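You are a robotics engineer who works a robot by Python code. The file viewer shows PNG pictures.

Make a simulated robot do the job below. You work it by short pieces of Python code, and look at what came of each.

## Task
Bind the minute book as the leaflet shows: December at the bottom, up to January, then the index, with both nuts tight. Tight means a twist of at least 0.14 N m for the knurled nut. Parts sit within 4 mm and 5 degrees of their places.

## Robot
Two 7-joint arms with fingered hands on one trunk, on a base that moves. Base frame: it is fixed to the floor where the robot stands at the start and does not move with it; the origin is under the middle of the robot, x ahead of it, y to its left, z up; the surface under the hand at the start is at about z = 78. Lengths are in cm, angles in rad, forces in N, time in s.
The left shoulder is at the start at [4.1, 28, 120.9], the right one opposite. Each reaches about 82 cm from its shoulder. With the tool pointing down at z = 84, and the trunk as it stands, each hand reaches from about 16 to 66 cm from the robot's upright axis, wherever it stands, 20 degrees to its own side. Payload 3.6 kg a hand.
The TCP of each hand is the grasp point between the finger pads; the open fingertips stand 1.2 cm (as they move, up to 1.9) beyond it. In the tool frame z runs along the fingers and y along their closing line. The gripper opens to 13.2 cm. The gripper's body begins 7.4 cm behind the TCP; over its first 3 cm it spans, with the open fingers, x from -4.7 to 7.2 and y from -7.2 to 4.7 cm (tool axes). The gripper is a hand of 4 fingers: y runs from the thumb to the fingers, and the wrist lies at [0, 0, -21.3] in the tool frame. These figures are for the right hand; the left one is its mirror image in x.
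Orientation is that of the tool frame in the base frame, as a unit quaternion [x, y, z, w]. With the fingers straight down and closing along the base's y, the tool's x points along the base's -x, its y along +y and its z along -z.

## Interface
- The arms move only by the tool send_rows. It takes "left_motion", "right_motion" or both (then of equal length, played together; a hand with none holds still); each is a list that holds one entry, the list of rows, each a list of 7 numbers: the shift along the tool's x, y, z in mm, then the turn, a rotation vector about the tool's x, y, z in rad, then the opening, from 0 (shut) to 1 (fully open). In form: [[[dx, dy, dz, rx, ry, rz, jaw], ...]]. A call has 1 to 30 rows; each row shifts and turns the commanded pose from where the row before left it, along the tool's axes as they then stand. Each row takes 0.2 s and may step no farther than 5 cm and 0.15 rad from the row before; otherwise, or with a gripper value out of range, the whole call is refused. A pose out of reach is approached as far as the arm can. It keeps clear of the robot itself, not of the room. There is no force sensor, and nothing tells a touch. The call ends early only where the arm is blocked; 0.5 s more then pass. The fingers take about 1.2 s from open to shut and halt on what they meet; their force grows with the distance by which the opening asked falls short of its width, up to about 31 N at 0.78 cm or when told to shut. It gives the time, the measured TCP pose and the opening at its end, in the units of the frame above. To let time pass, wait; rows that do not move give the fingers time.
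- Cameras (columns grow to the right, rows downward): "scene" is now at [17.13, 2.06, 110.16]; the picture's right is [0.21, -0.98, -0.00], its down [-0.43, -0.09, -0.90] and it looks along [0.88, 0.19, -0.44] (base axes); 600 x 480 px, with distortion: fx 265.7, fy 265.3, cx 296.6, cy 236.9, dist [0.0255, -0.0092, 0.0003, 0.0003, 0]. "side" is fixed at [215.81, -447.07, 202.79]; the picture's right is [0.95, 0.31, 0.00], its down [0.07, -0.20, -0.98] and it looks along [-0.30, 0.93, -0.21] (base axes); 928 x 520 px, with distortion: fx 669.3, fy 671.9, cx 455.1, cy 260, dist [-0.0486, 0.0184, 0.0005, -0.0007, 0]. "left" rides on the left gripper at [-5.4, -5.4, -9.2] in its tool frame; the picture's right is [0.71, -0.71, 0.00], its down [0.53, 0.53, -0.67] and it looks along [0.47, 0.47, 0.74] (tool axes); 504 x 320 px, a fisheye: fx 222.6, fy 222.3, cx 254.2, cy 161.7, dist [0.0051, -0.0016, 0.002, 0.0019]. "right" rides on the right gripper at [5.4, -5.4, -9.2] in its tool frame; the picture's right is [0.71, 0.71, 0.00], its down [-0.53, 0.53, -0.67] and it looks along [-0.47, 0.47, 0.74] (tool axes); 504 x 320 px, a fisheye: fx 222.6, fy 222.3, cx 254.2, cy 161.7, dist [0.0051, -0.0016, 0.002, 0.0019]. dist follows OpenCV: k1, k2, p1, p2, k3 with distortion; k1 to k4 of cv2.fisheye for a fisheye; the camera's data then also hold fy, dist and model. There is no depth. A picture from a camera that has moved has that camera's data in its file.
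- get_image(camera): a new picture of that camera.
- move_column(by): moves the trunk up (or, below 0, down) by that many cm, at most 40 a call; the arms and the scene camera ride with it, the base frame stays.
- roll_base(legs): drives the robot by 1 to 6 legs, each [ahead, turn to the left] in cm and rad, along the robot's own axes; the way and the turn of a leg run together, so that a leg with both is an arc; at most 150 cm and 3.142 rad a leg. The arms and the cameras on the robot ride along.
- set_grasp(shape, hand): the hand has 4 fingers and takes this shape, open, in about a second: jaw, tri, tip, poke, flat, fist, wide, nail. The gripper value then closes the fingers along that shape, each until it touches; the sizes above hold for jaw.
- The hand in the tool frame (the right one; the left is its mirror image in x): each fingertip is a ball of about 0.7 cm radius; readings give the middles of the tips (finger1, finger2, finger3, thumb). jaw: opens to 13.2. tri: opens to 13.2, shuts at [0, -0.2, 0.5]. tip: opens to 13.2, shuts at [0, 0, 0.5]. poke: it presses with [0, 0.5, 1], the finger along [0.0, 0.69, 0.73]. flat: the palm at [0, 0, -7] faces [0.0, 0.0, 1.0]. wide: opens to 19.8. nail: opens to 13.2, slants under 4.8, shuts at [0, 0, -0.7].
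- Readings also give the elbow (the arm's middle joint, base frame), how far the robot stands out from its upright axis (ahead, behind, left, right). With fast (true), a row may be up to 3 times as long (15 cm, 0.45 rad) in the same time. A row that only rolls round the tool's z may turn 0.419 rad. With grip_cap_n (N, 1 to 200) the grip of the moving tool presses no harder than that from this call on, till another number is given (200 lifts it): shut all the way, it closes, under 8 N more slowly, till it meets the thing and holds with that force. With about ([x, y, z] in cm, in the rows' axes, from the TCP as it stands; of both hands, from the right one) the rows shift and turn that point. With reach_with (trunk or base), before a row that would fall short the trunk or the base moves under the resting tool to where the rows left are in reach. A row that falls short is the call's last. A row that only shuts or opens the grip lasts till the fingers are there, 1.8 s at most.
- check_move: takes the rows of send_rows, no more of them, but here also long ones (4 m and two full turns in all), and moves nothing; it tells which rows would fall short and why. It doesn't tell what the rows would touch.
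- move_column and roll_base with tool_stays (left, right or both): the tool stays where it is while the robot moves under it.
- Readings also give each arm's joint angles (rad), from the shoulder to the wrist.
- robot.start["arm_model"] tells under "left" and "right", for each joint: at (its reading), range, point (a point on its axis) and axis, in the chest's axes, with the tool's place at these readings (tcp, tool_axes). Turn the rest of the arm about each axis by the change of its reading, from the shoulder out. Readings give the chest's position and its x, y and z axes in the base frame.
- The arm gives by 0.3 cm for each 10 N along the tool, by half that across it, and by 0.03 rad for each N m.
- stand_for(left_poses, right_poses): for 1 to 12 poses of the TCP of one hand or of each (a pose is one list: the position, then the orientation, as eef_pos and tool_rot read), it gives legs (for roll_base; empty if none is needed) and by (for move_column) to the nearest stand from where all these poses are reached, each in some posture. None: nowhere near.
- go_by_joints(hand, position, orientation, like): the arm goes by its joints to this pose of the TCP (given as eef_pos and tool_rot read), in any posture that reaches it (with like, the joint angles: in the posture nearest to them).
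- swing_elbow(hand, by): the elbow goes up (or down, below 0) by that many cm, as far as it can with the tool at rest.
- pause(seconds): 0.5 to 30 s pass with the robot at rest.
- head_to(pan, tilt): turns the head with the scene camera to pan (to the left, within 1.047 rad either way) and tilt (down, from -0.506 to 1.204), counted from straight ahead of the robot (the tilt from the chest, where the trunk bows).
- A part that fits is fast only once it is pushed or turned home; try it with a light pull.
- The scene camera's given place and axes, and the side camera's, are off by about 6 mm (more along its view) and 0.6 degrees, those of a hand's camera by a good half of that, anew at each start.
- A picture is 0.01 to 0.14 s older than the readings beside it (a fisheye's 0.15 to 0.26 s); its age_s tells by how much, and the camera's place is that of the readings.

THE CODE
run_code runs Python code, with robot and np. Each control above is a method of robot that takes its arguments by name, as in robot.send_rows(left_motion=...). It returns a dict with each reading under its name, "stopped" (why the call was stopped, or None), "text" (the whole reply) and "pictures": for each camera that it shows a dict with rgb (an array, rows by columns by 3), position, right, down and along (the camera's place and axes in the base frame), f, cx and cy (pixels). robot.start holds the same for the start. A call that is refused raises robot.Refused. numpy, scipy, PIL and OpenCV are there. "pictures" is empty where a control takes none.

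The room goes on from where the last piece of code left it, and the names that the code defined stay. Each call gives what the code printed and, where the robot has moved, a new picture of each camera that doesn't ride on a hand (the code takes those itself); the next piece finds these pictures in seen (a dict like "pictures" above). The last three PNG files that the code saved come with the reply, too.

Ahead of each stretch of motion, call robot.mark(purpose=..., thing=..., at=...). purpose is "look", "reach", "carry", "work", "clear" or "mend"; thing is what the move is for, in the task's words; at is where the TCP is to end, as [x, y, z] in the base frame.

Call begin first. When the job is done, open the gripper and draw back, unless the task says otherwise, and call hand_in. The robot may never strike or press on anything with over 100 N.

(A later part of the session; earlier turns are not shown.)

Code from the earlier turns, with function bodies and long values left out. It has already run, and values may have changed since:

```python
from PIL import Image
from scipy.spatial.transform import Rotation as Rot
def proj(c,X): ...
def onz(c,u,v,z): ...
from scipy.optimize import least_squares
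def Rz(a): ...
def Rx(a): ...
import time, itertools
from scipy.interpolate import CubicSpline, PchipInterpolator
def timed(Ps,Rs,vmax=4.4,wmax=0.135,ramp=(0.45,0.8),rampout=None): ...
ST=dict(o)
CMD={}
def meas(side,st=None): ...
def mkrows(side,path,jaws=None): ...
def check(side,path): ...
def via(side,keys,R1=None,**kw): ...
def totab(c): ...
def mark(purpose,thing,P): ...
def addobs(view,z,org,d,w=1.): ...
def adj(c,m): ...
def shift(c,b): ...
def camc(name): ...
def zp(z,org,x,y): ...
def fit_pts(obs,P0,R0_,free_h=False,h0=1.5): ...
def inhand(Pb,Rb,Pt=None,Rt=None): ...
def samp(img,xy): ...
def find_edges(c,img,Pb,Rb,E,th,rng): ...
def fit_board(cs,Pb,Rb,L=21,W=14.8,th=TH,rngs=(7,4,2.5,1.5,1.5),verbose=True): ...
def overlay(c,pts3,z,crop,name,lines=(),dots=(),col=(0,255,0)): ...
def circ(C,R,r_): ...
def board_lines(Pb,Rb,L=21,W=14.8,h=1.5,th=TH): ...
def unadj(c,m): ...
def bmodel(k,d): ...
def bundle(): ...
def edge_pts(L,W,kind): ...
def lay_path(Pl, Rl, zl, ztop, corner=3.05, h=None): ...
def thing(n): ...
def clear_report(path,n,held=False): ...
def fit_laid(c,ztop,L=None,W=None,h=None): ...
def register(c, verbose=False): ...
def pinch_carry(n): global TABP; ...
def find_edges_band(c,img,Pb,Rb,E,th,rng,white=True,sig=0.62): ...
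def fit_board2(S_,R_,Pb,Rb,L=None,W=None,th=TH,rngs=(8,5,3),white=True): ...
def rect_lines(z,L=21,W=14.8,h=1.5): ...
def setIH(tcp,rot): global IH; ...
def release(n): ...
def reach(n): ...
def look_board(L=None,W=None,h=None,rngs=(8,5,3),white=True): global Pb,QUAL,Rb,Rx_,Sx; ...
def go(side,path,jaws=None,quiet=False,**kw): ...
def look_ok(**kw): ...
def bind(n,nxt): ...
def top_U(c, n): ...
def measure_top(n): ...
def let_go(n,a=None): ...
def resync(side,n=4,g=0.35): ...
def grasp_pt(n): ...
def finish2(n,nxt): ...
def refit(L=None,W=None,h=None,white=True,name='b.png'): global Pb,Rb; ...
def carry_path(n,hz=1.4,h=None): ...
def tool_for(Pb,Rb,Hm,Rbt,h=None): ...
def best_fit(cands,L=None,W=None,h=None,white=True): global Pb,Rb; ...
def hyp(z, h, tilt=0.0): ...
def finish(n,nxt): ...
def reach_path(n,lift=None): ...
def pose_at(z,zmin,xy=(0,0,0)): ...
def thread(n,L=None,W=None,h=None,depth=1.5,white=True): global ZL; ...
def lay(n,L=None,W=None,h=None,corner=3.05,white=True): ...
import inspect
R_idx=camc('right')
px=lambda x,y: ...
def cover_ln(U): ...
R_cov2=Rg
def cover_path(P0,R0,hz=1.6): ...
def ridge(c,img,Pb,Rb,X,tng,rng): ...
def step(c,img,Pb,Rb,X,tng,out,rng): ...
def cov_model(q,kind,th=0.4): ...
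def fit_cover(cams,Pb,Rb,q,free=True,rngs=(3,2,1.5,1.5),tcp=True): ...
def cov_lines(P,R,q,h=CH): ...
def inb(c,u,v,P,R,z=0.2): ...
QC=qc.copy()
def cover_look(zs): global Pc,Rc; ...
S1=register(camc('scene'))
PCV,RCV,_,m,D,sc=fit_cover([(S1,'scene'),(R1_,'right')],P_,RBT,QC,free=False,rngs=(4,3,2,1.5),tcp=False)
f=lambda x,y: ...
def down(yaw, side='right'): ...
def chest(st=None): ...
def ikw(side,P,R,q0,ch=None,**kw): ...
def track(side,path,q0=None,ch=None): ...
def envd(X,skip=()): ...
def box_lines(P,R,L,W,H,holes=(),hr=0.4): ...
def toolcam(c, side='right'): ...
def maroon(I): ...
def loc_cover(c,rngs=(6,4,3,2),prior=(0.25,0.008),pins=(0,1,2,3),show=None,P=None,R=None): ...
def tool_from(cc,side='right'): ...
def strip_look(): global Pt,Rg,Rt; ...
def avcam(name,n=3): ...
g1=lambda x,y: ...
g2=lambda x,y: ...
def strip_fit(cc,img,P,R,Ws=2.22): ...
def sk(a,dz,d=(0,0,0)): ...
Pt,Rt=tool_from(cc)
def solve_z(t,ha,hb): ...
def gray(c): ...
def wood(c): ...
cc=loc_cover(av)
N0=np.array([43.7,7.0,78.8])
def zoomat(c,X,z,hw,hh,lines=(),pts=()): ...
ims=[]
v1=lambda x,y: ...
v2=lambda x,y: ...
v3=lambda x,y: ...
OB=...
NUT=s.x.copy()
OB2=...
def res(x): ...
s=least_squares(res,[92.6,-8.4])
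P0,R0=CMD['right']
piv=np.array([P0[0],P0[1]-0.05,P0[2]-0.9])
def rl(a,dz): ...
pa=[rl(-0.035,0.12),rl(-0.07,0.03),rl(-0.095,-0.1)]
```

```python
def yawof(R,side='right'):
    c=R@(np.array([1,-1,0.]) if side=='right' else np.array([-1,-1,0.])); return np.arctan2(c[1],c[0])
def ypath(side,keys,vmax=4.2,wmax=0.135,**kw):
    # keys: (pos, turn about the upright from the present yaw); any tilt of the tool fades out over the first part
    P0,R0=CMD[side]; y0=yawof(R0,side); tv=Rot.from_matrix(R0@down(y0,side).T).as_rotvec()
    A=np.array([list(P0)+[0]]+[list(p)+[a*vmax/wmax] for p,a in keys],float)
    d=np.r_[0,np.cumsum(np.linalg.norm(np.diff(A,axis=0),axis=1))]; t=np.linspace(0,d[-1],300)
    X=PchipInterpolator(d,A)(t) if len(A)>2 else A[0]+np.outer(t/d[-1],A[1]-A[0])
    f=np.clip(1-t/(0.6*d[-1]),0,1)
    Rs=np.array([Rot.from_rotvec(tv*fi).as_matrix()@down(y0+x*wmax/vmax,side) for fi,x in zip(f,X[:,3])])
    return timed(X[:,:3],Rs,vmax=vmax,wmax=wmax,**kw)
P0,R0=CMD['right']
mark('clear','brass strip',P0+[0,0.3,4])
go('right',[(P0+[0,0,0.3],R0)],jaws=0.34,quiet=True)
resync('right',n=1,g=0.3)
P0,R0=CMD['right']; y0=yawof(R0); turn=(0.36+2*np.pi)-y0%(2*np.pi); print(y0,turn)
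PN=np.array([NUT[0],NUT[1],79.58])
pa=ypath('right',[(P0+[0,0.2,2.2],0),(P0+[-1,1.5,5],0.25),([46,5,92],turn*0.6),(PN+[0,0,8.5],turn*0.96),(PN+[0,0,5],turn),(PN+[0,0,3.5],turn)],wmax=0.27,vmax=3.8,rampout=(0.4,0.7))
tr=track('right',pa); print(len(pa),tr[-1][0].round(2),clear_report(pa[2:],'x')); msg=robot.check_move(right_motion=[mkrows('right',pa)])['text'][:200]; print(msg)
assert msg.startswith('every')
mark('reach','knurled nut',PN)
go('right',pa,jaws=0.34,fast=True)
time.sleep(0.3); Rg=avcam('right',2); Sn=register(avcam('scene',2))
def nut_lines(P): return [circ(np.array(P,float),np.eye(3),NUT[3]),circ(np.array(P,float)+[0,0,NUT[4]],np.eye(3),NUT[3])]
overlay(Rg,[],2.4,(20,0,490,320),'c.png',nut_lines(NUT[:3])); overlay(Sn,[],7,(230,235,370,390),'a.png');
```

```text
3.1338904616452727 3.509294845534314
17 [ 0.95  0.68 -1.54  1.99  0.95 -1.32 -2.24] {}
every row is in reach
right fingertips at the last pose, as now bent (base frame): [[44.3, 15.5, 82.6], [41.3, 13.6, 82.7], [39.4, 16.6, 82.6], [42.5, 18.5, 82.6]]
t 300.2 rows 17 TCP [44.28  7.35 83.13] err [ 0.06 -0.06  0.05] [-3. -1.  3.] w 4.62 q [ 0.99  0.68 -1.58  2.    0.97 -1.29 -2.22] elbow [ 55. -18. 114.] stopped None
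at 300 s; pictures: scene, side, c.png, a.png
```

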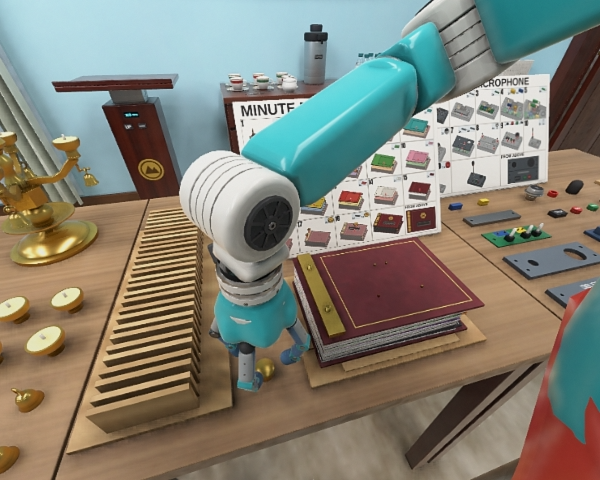

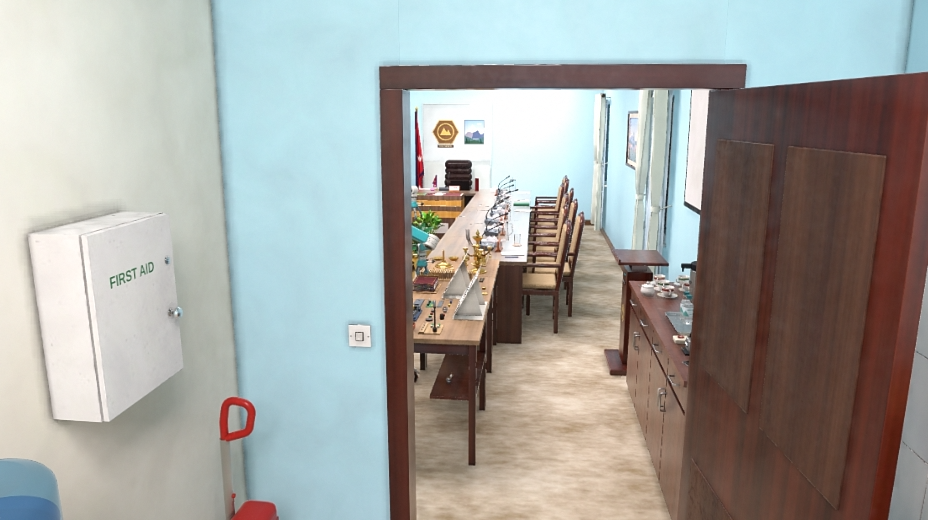

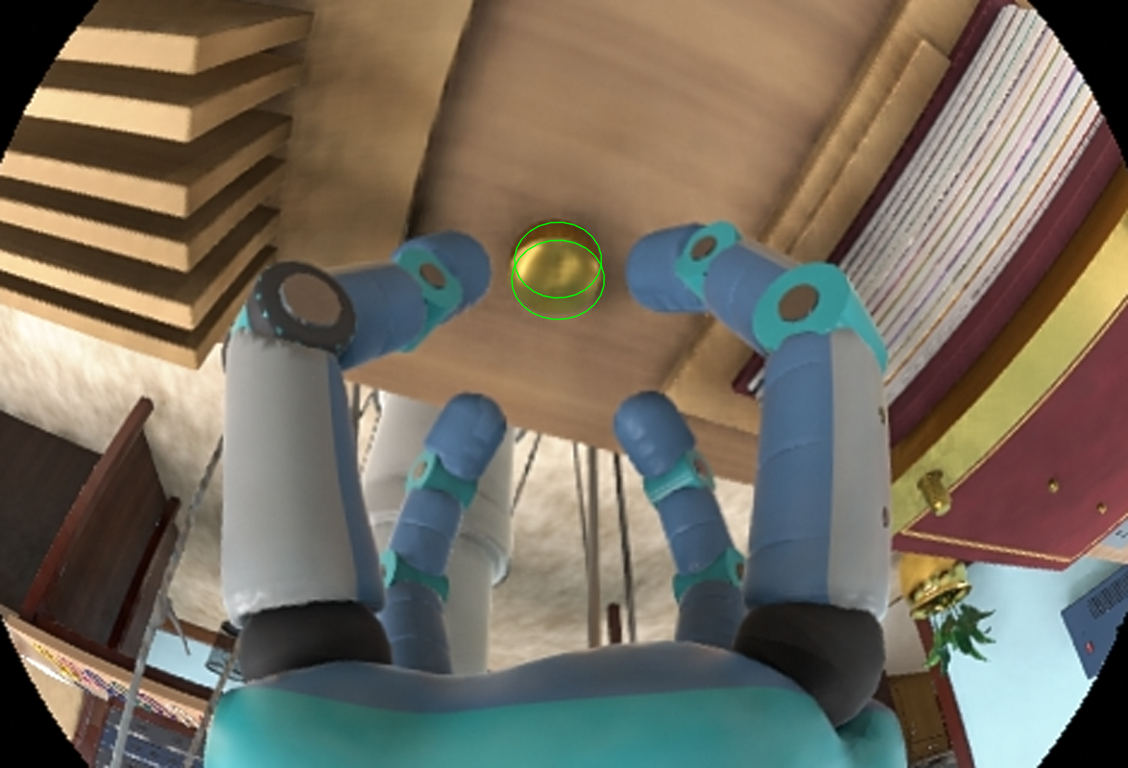

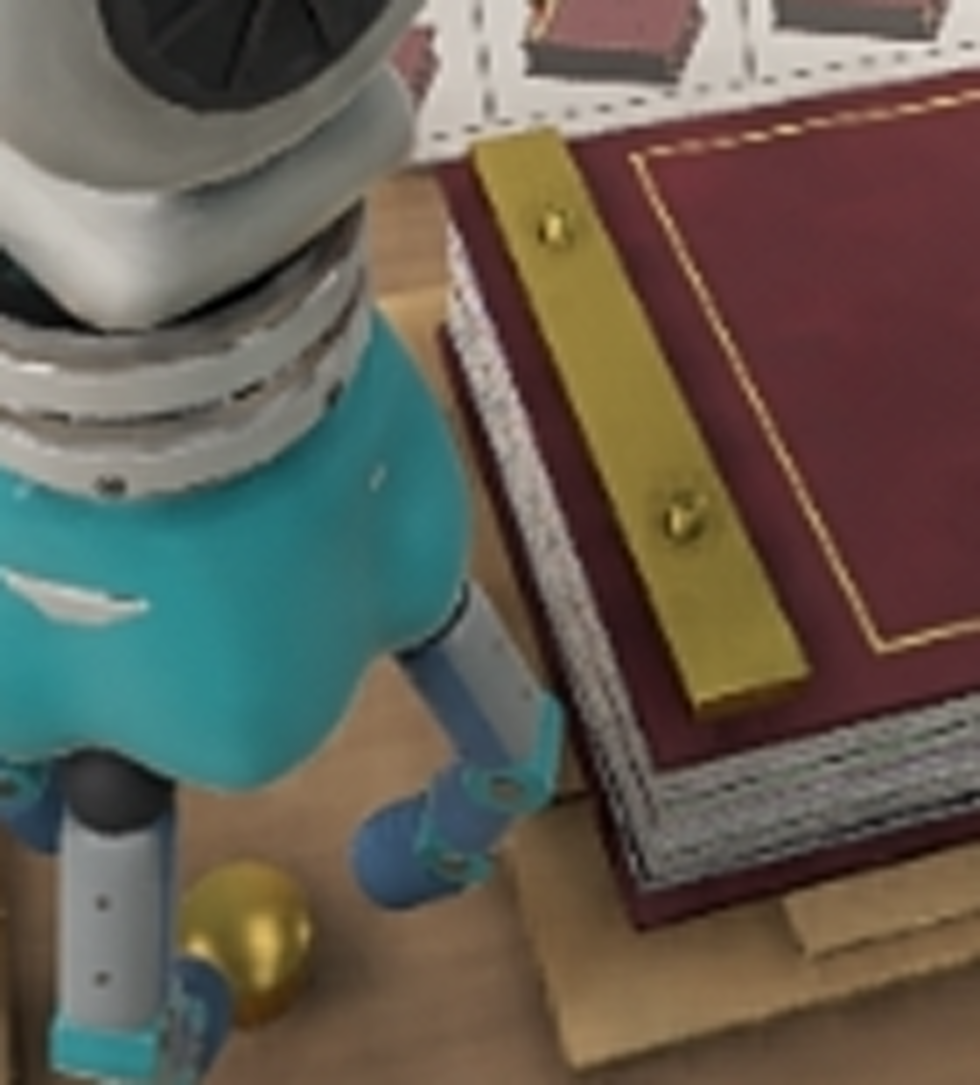

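```python
R_n1=Rg
a=overlay(Rg,[],7,(370,60,490,240),None)
b=zoomat(Rg,NUT[:3]+[0,0,0.7],14,30,45,nut_lines(NUT[:3])); print(zoomat.org)
Image.fromarray(np.hstack([a,b])).save('a.png')
```

```text
(np.int64(222), np.int64(68))
at 300 s; pictures: a.png
```

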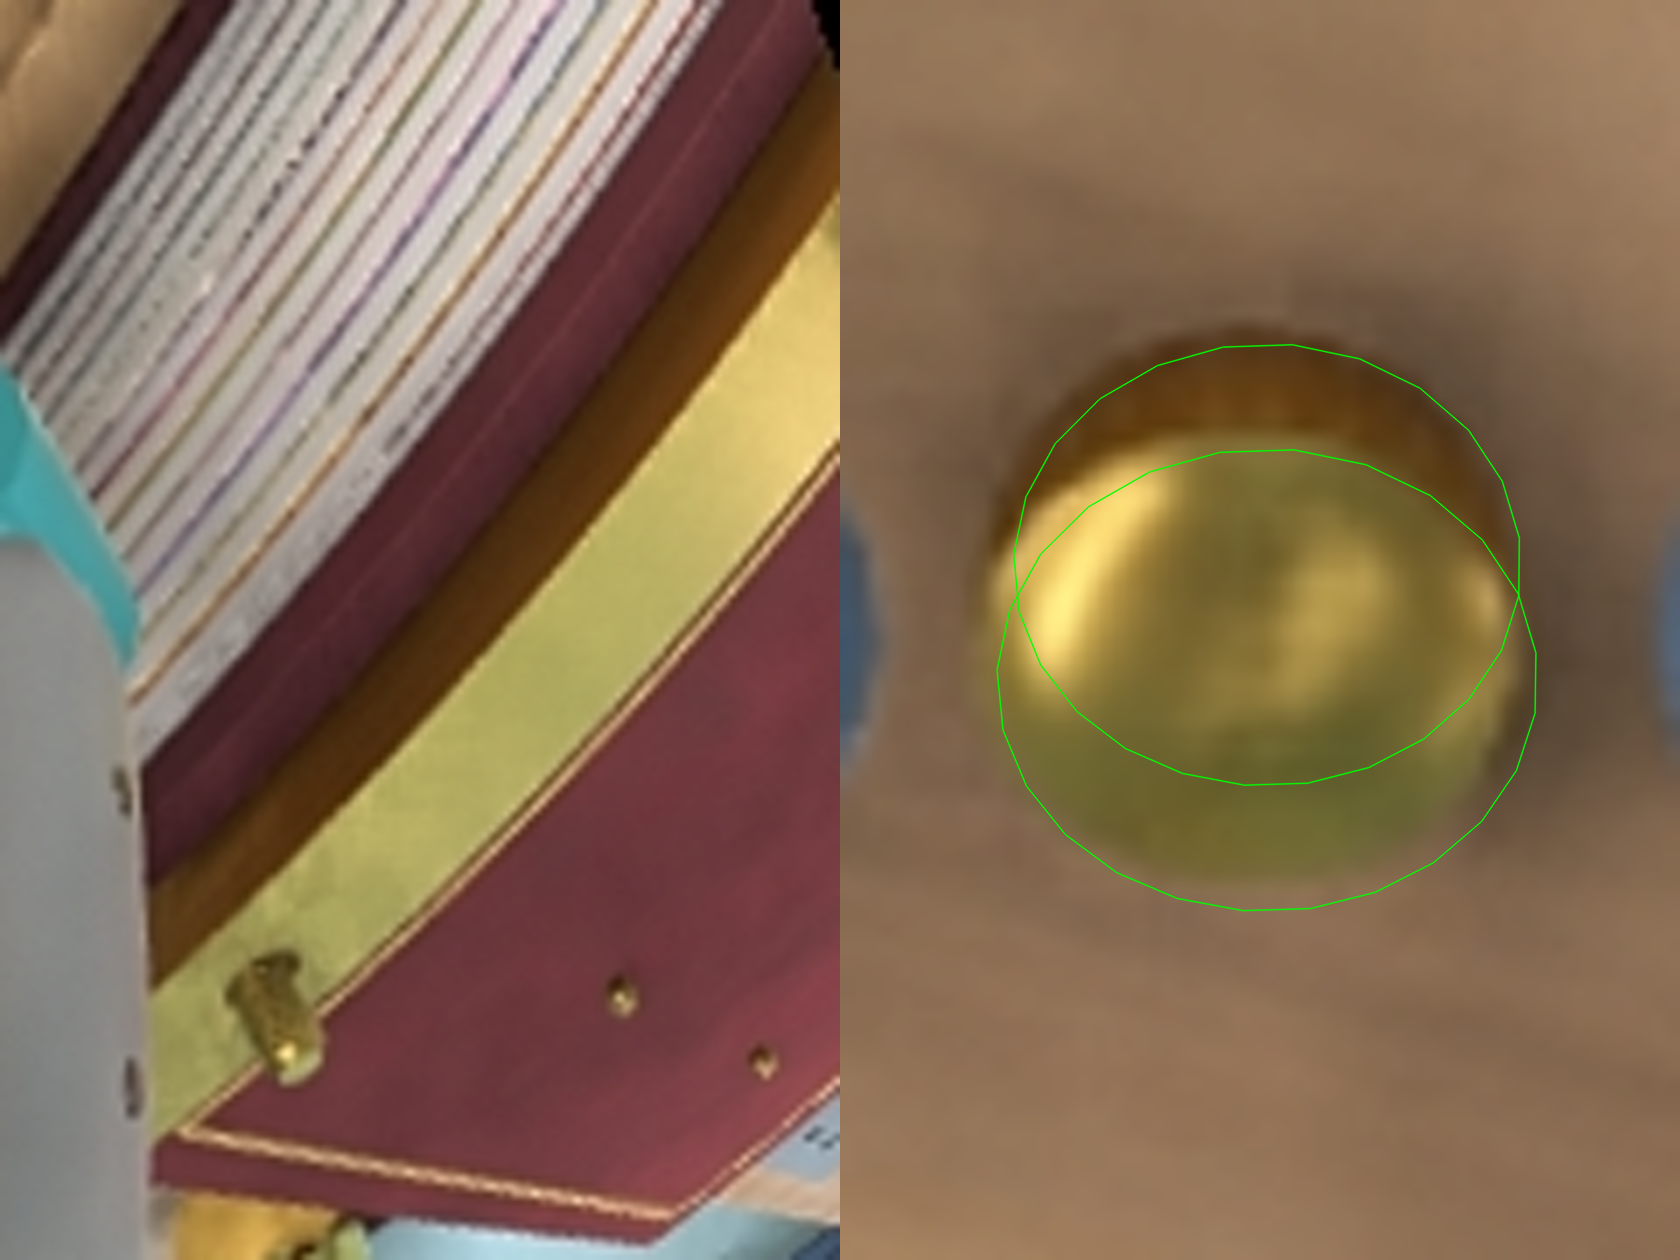

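```python
P0,R0=CMD['right']; rt=R0@np.array([.707,.707,0]); cd=R0@np.array([.707,-.707,0])
PN=np.array([P0[0],P0[1],79.56])-0.1*rt+0.05*cd
go('right',[(PN+[0,0,2.0],R0),(PN+[0,0,0.7],R0),(PN,R0)],jaws=[0.33,0.31,0.30])
time.sleep(0.2); R_n2=camc('right')
go('right',[(PN,R0)],jaws=0.0,grip_cap_n=14); print(ST['right_fingertips'])
time.sleep(0.2); R_n3=camc('right')
assert 1.9<ST['right_width']<2.9
TIP=[np.array([46.2,-1.81,86.8]),np.array([54.2,-1.90,86.8])]
PH=TIP[0]+[0,0,1.95]
pa=via('right',[(PN+[0,0,3],0),(PN+[0,-0.3,7.5],0),([45.2,3.5,90.5],0.5),(PH+[0,0.6,1.3],1),(PH,1)],vmax=3.8,ramp=(0.25,0.6),rampout=(0.25,0.6))
msg=check('right',pa); print(len(pa),msg); assert msg.startswith('every')
mark('carry','knurled nut',TIP[0]+[0,0,1.1])
go('right',pa); print(ST["right joints allow a turn about the tool's z of"])
time.sleep(0.3); Rg=avcam('right',3); Sn=register(avcam('scene',2)); R_n4=Rg
cc=loc_cover(Rg,show='c.png'); Pt,Rt=tool_from(cc); print(Pt.round(2),(Rot.from_matrix(Rt@CMD['right'][1].T).as_rotvec()*1000).round(1))
Image.fromarray(np.hstack([overlay(c,[],7,(220,95,290,185),None) for c in(R_n2,R_n3,Rg)])).save('a.png')
```

```text
t 301.3 rows 3 TCP [44.28  7.46 79.55] err [ 0.05 -0.06 -0.01] [-1. -2.  1.] w 3.79 q [ 0.94  0.64 -1.61  1.9   0.92 -1.24 -2.25] elbow [ 54. -17. 112.] stopped None
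t 302.8 rows 1 TCP [44.29  7.45 79.54] err [ 0.06 -0.07 -0.02] [-1. -2.  1.] w 2.18 q [ 0.94  0.64 -1.61  1.9   0.92 -1.24 -2.25] elbow [ 54. -17. 112.] stopped None
[[1.66, -0.03, 0.49], [-0.07, 1.72, 0.47], [-1.71, -0.05, 0.4], [0.1, -1.59, 0.57]]
8 every row is in reach
t 304.8 rows 8 TCP [46.15 -1.89 88.86] err [-0.05 -0.08  0.11] [-1. -2.  1.] w 2.16 q [ 0.99  1.06 -1.54  2.31  1.01 -1.28 -2.29] elbow [ 55. -28. 120.] stopped None
[5.934, -1.396]
loc: pts 122 rms 0.06 pins [ 0.2 -0.  -0.   0.1 -0.1  0. ] shift [ 0.15 -0.02 -0.1 ] rot [-2.5  3.6  2.1]
[46.27 -1.93 88.93] [-2.4  4.5  2. ]
at 305 s; pictures: scene, side, c.png, a.png
```

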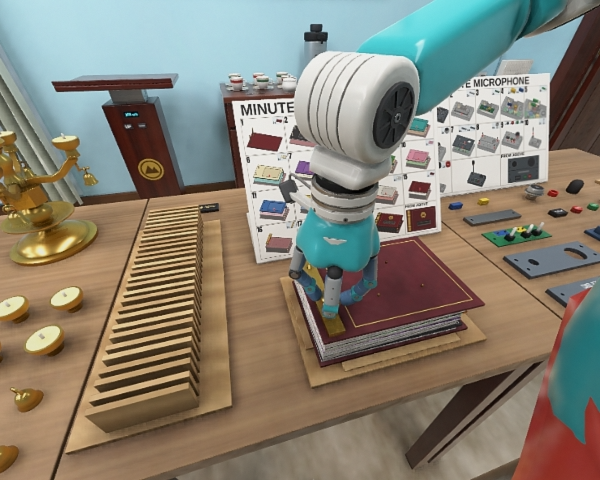

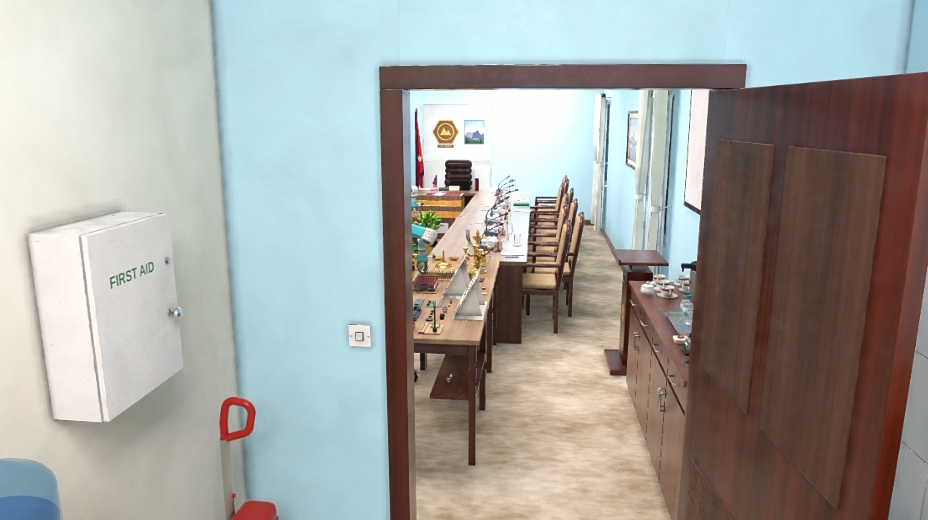

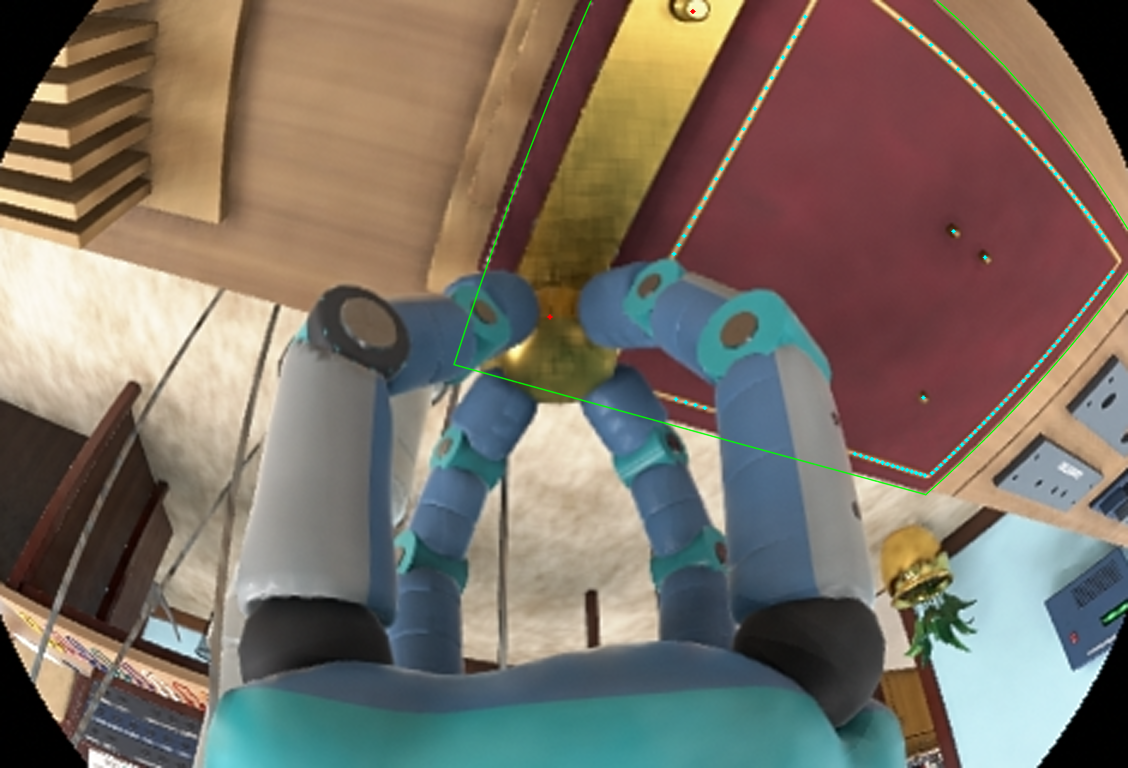

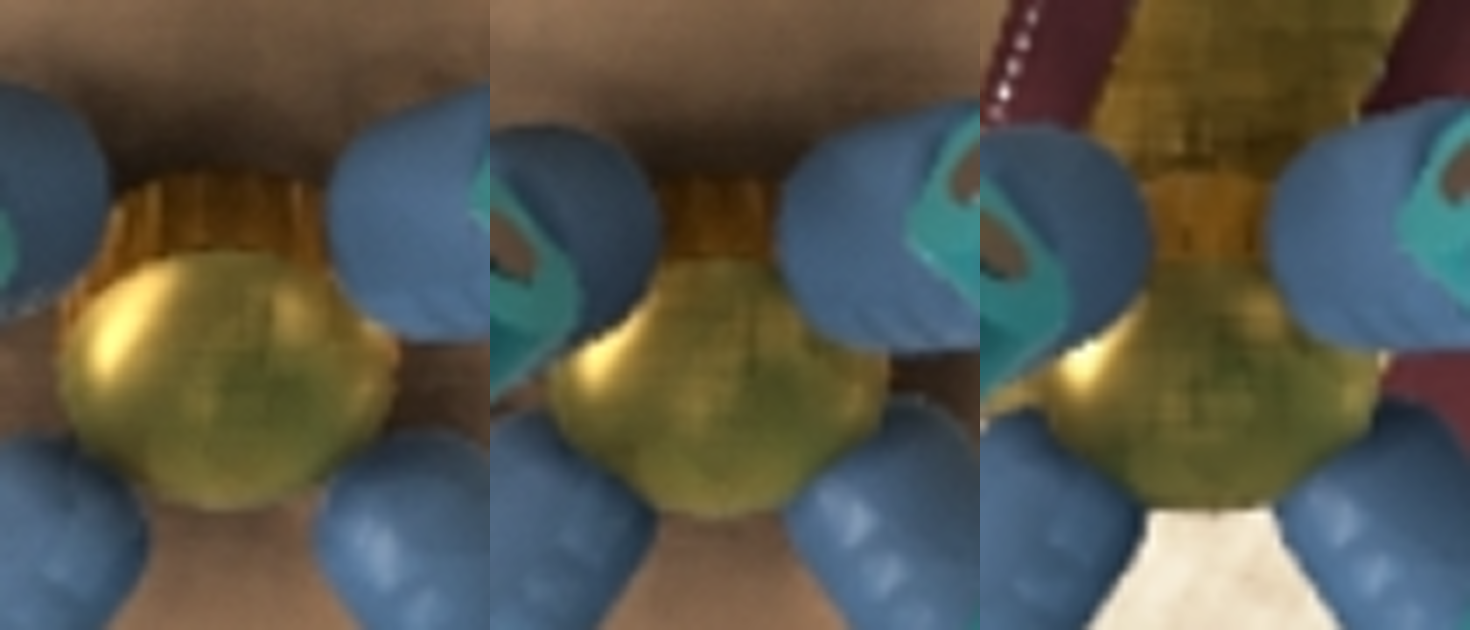

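```python
w=lambda x,y,k:zp(7,(220,95),x-490*k,y)
def nut_in_hand(c,top,bot,z0=None):
    t=toolcam(c)
    def res(x):
        u,v,zb=x; r_=[np.hypot(*(onz(t,*p,zb-k*NUT[4])[:2]-[u,v]))-NUT[3] for k,ps in((1,top),(0,bot)) for p in ps]
        return np.r_[r_,0 if z0 is None else (zb-z0)*3]
    s=least_squares(res,[0,0,1.45]); print(s.x.round(3),s.fun.std().round(3)); return s.x
n2=nut_in_hand(R_n2,[w(*p,0) for p in[(57,370),(90,300),(150,262),(228,250),(300,265),(400,375),(370,450),(300,495),(228,510),(150,492),(85,445)]],[w(*p,0) for p in[(130,197),(175,178),(228,171),(300,183)]])
n4=nut_in_hand(R_n4,[w(*p,2) for p in[(1160,265),(1212,257),(1265,266),(1382,380),(1365,435),(1265,503),(1212,511),(1150,502),(1045,385)]],[w(*p,2) for p in[(1160,177),(1212,171),(1262,177)]],n2[2])
print('nut base - tip',(Pt+Rt@n4-TIP[0]).round(3))
zoom=zoomat(cc,TIP[1]+[-0.3,0,-0.3],16,25,14,pts=[TIP[1]],lines=[circ(TIP[1]-[0,0,0.67],np.eye(3),0.3)]); Image.fromarray(zoom).save('a.png')
```

```text
[-0.1   0.12  1.48] 0.024
[-0.1   0.17  1.48] 0.02
nut base - tip [-0.1  -0.23  0.65]
at 305 s; pictures: a.png
```

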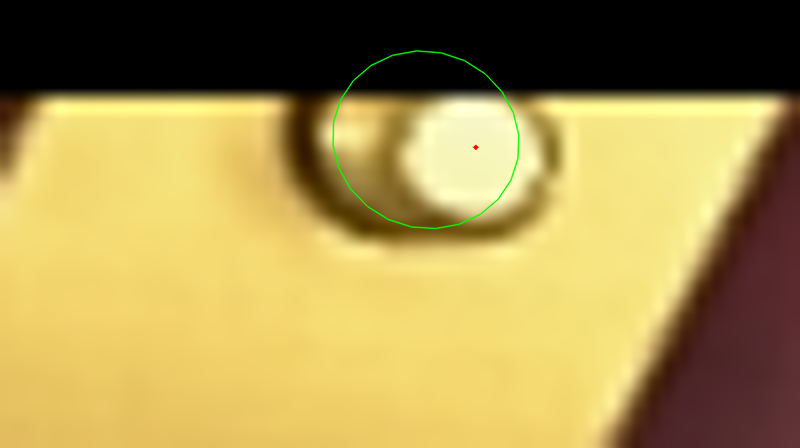

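```python
NH=np.array([-0.06,0.11,1.39])
e=Pt+Rt@NH-TIP[0]; print(e.round(3))
P0,R0=CMD['right']; d=-e*[1,1,0]
go('right',[(P0+d+[0,0,-0.25],R0),(P0+d+[0,0,-0.6],R0),(P0+d+[0,0,-0.85],R0),(P0+d+[0,0,-1.05],R0)])
def nut_look(k,side='right',name='a.png',keep=None):
    global Pt,Rt,Rg,cc
    time.sleep(0.3); Rg=avcam(side,3); cc=loc_cover(Rg); Pt,Rt=tool_from(cc,side); Pc_,Rc_=CMD[side]
    print('tool-cmd',(Pt-Pc_).round(2),(Rot.from_matrix(Rt@Rc_.T).as_rotvec()*1000).round(1),'nut base - tip',(Pt+Rt@NH-TIP[k]).round(3))
    a=overlay(Rg,[],7,(200,75,310,195),None)
    Image.fromarray(a if keep is None else np.hstack([keep,a])).save(name); return a
a0=nut_look(0)
```

```text
[-0.03 -0.19  0.74]
t 305.9 rows 4 TCP [46.36 -1.69 87.71] err [ 0.13 -0.08  0.01] [0. 0. 1.] w 2.17 q [ 0.98  1.03 -1.55  2.28  0.99 -1.27 -2.3 ] elbow [ 55. -27. 120.] stopped None
loc: pts 112 rms 0.05 pins [ 0.1  0.   0.   0.1 -0.   0.1] shift [-0.04 -0.04 -0.16] rot [-3.2  1.9  2.8]
tool-cmd [ 0.06 -0.1   0.15] [-3.   4.   2.6] nut base - tip [-0.01  0.01 -0.34]
at 306 s; pictures: scene, side, a.png
```

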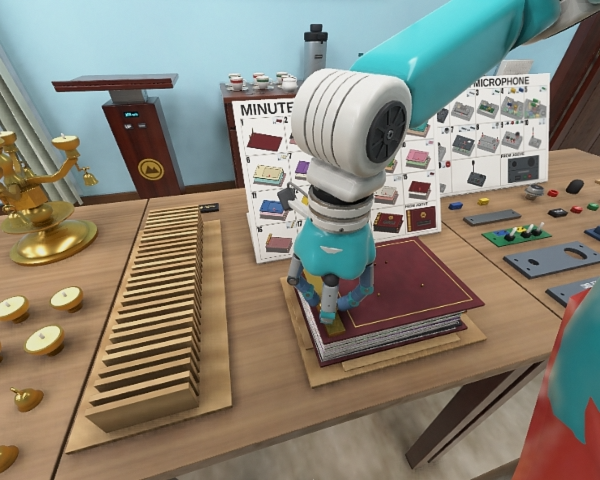

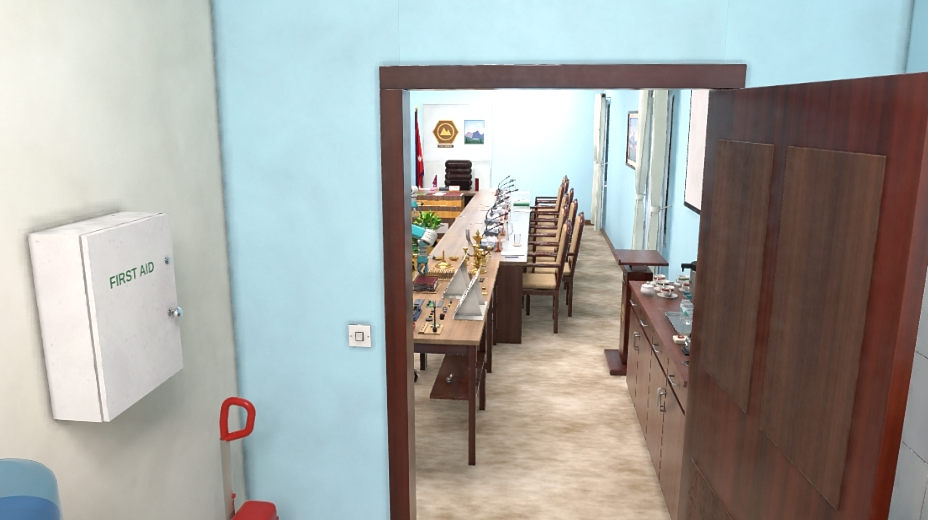

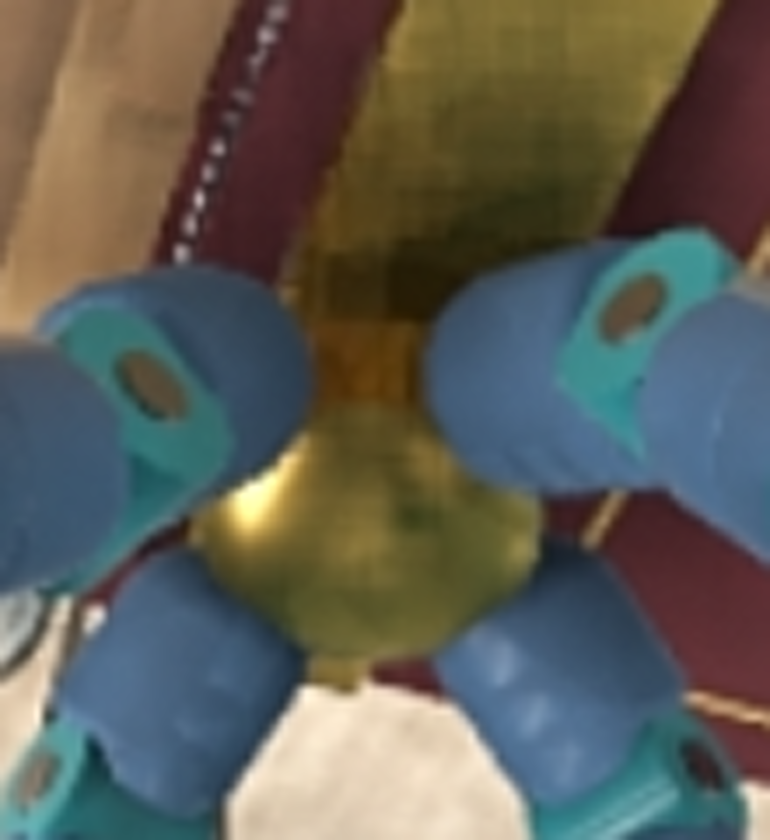

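```python
def twist(side,ang,dz,step=0.35,ax=None,jaws=None,**kw):
    # ang>0: clockwise seen from above
    P0,R0=CMD[side]; ax=NH*[1,1,0]*0.6 if ax is None else ax; C=P0+R0@ax
    n=max(2,int(np.ceil(abs(ang)/step+0.8))); w_=np.ones(n); w_[0]=w_[-1]=0.6; f=np.cumsum(w_)/w_.sum()
    pa=[(C-Rz(-ang*x)@R0@ax+[0,0,dz*x],Rz(-ang*x)@R0) for x in f]
    go(side,pa,jaws=jaws,fast=True,**kw)
mark('work','knurled nut',CMD['right'][0]-[0,0,0.3])
twist('right',5.0,-0.22)
a1=nut_look(0,keep=a0)
```

```text
t 309.5 rows 16 TCP [46.01 -1.7  87.71] err [-0.14 -0.11  0.23] [-5. -4.  1.] w 2.17 q [ 0.34  0.78 -0.81  2.26  0.78 -1.78  2.31] elbow [ 45. -30. 105.] stopped None
loc: pts 9 rms 0.26 pins [] shift [ 0.08  0.19 -0.12] rot [3.8 0.3 2.4]
tool-cmd [0.2  0.27 0.07] [-4.6 -3.5  1.8] nut base - tip [ 0.19  0.37 -0.64]
at 309 s; pictures: scene, side, a.png
```

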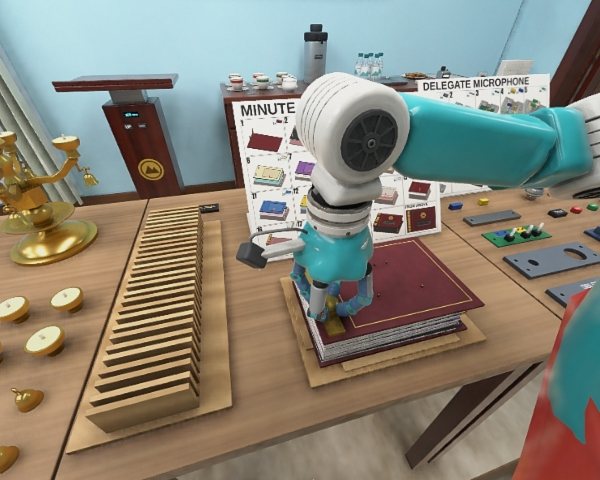

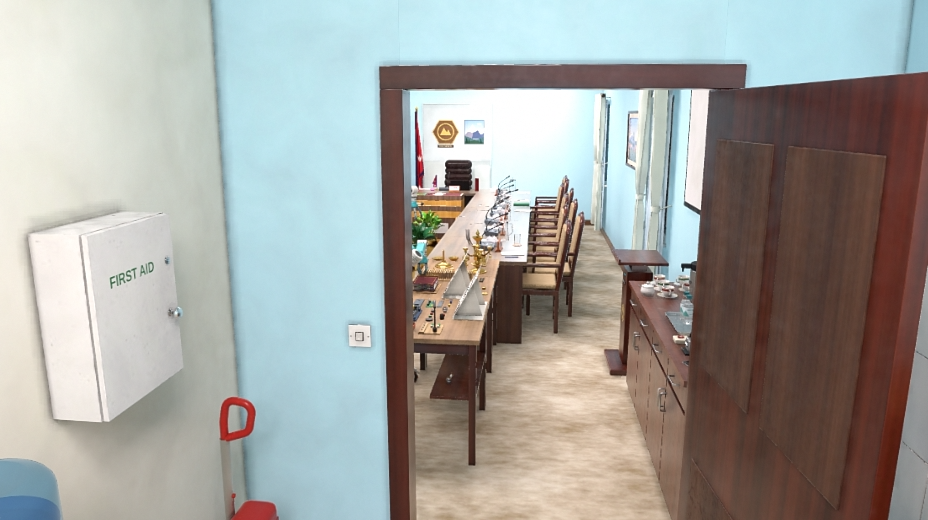

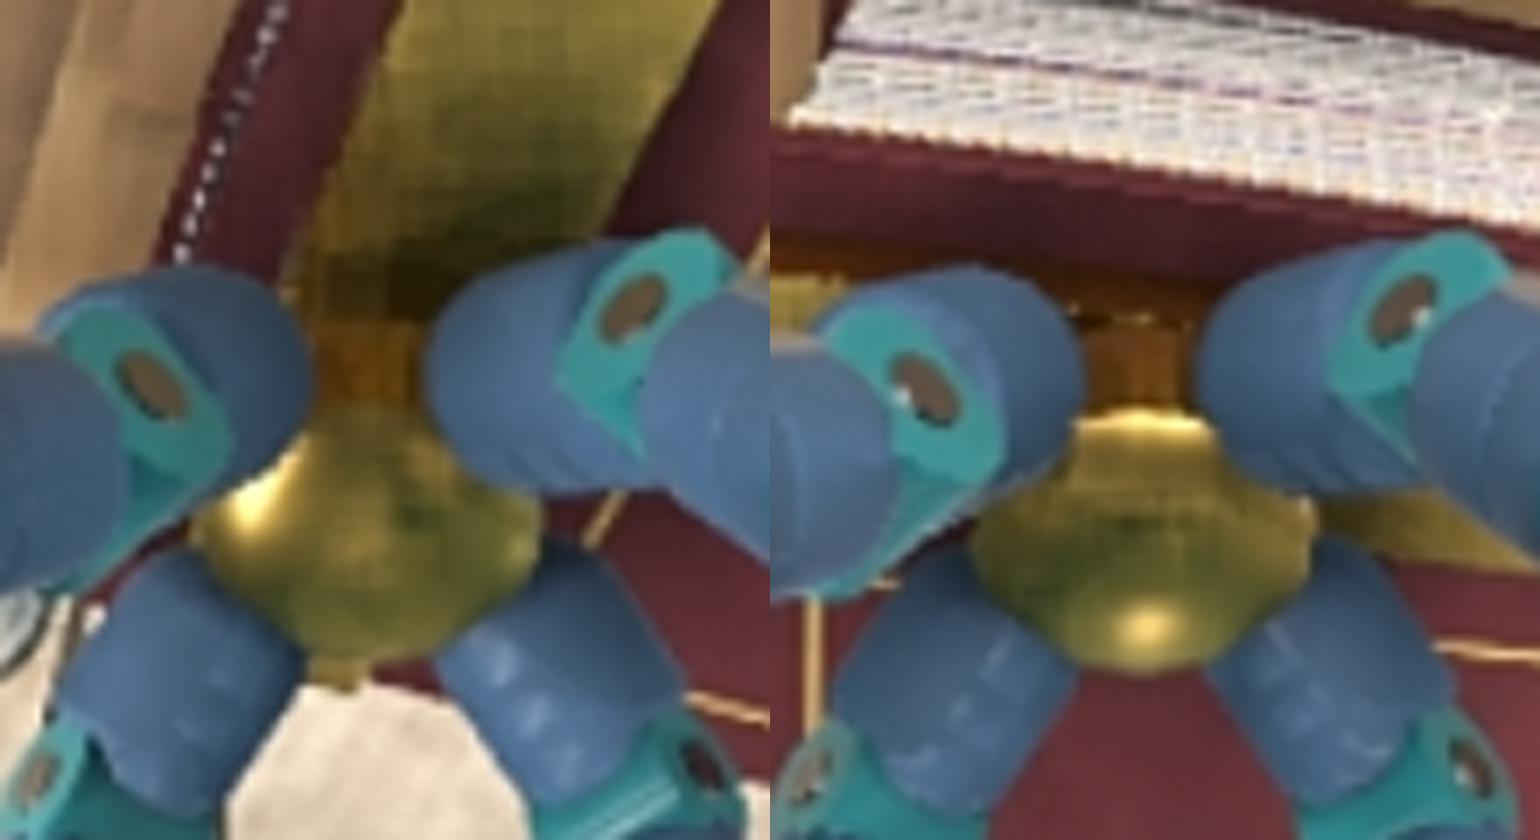

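```python
print(ST["right joints allow a turn about the tool's z of"],ST['right_fingertips'])
def posed(c,P,R,side='right'):
    t=toolcam(c,side); d=dict(t); d['position']=P+R@t['position']
    for k in('right','down','along'): d[k]=R@t[k]
    return d
c0=posed(Rg,*meas('right'))
cc=loc_cover(c0,rngs=(8,6,4,3,2),show='c.png'); Pt,Rt=tool_from(cc); print(Pt.round(2),(Pt-CMD['right'][0]).round(2),(Rot.from_matrix(Rt@CMD['right'][1].T).as_rotvec()*1000).round(1),(Pt+Rt@NH-TIP[0]).round(3))
Sn=register(avcam('scene',3)); overlay(Sn,[],12,(295,270,375,345),'a.png',nut_lines([*TIP[0][:2],86.13]));
```

```text
[0.873, -6.283] [[1.48, 0.01, 0.54], [0.02, 1.56, 0.54], [-1.71, -0.05, 0.4], [-0.04, -1.6, 0.39]]
loc: pts 9 rms 0.30 pins [0.3 0.7] shift [ 0.48  0.33 -0.08] rot [ 2.4 -1.1 12.3]
[46.6  -1.34 87.61] [0.45 0.25 0.13] [-2.6 -5.  13.4] [ 0.45  0.35 -0.58]
at 309 s; pictures: c.png, a.png
```

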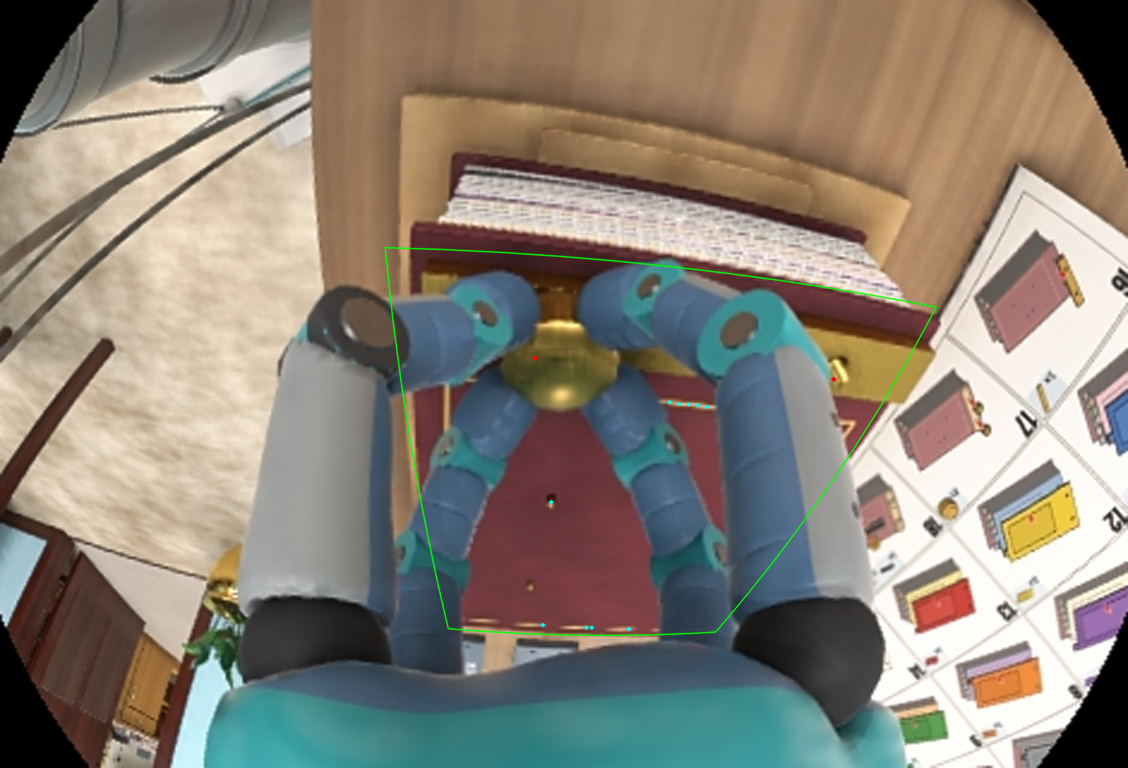

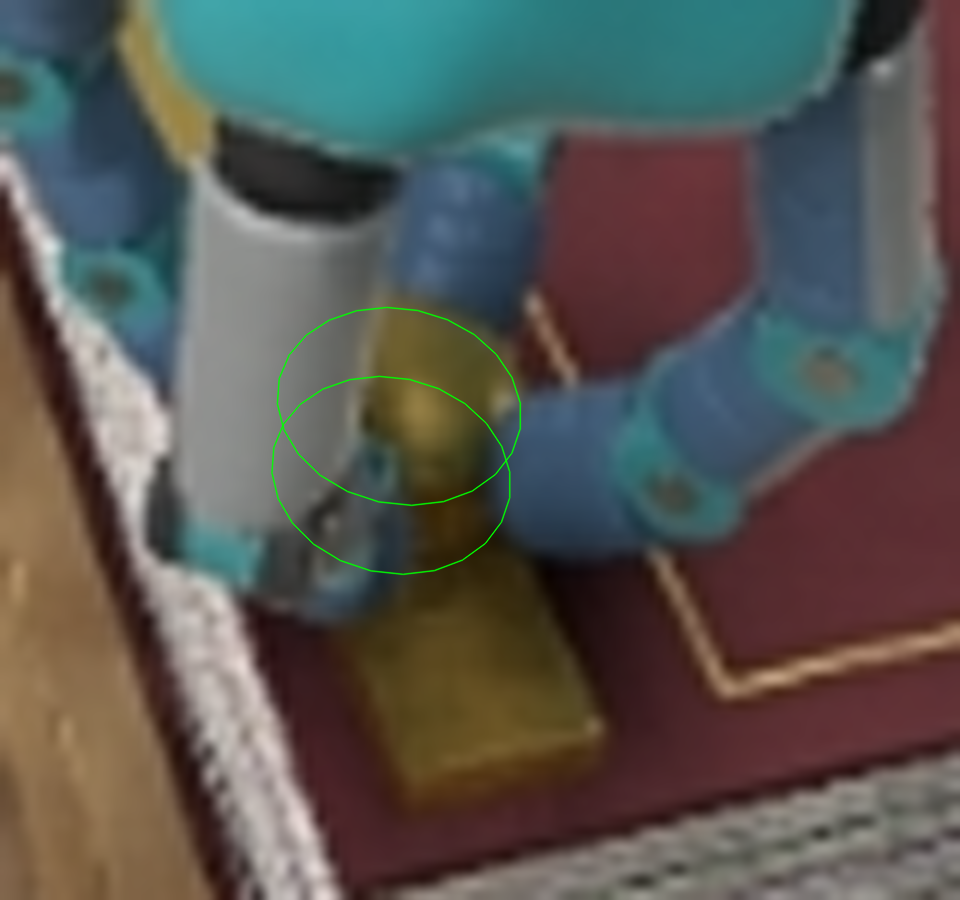

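```python
def outline_pts(cc,img,P,R,rng):
    L,W=QC[:2]; a=np.linspace(0.02,0.98,36); ex,ey=np.eye(3)[:2]; D=[]
    for A,B_,tg,ou in(([0,-W/2],[0,W/2],ey,-ex),([L,-W/2],[L,W/2],ey,ex),([0,W/2],[L,W/2],ex,ey),([0,-W/2],[L,-W/2],ex,-ey)):
        xy=np.array(A)[None]+a[:,None]*(np.array(B_)-np.array(A))[None]
        side_seen=(cc['position']-(P+R@np.r_[xy[0],0]))@(R@ou)>0
        X=np.c_[xy,np.full(len(a),-0.2 if side_seen else 0.2)]
        for i,pp,nn in step(cc,img,P,R,X,tg,ou,rng):
            if not(6<pp[0]<img.shape[1]-7 and 6<pp[1]<img.shape[0]-7) or np.hypot(pp[0]-cc['cx'],pp[1]-cc['cy'])>235: continue
            I=samp(img,np.array([pp-2.2*nn,pp+2.2*nn]))
            if maroon(I[0]) and I[1,0]>I[1,2]*0.97 and I[1].mean()>I[0].mean()+35 and not(I[1,1]>1.7*I[1,2]): D.append((P+R@X[i],pp,nn))
    return D
src=inspect.getsource(loc_cover)
src=src.replace("        if rng<=3:\n","        if edges: D+=outline_pts(cc,img,P,R,rng)\n        if rng<=3:\n").replace("P=None,R=None):","P=None,R=None,edges=True):")
import linecache
def defn(src,tag=[0]):
    tag[0]+=1; fn='<gen%d>'%tag[0]; linecache.cache[fn]=(len(src),None,src.splitlines(True),fn); exec(compile(src,fn,'exec'),globals())
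defn(src)
for nm,c in(('n4',R_n4),):
    for ed in(False,True):
        x=loc_cover(c,edges=ed); print(nm,ed,tool_from(x)[0].round(3))
R_t1=Rg
cc=loc_cover(posed(Rg,*CMD['right']),rngs=(6,4,3,2),show='c.png'); Pt,Rt=tool_from(cc); print(Pt.round(2),(Pt-CMD['right'][0]).round(2),(Rot.from_matrix(Rt@CMD['right'][1].T).as_rotvec()*1000).round(1),(Pt+Rt@NH-TIP[0]).round(3))
```

```text
loc: pts 122 rms 0.06 pins [ 0.2 -0.  -0.   0.1 -0.1  0. ] shift [ 0.15 -0.02 -0.1 ] rot [-2.5  3.6  2.1]
n4 False [46.27 -1.93 88.93]
loc: pts 177 rms 0.28 pins [ 0.2 -0.1 -0.1  0.1 -0.1 -0. ] shift [ 0.18 -0.   -0.11] rot [-3.8  4.8  1.6]
n4 True [46.29 -1.92 88.93]
loc: pts 75 rms 0.49 pins [ 0.2 -0.4  1.4 -0.1] shift [-0.01  0.12  0.25] rot [-0.9 14.6 48.8]
[46.37 -1.45 87.73] [0.22 0.14 0.25] [-0.9 14.6 48.8] [ 0.2   0.24 -0.46]
at 309 s; pictures: c.png
```

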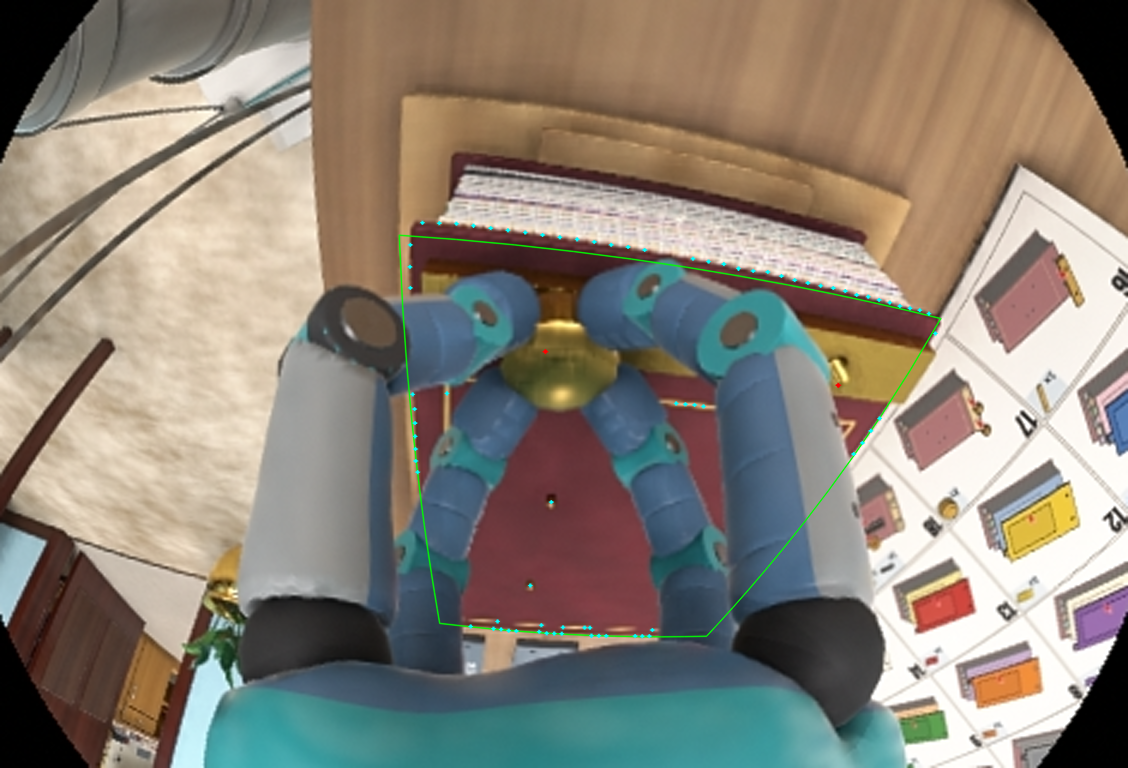

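```python
Sn=register(avcam('scene',3),True)
a=overlay(S1,[],4,(265,230,505,400),None,cov_lines(PCV,RCV,QC)[:1]); b=overlay(Sn,[],4,(265,230,505,400),None,cov_lines(PCV,RCV,QC)[:1])
Image.fromarray(np.vstack([a,b])).save('a.png')
```

```text
scene shift px [[-0.4699999988079071, 0.23000000417232513]]
at 309 s; pictures: a.png
```

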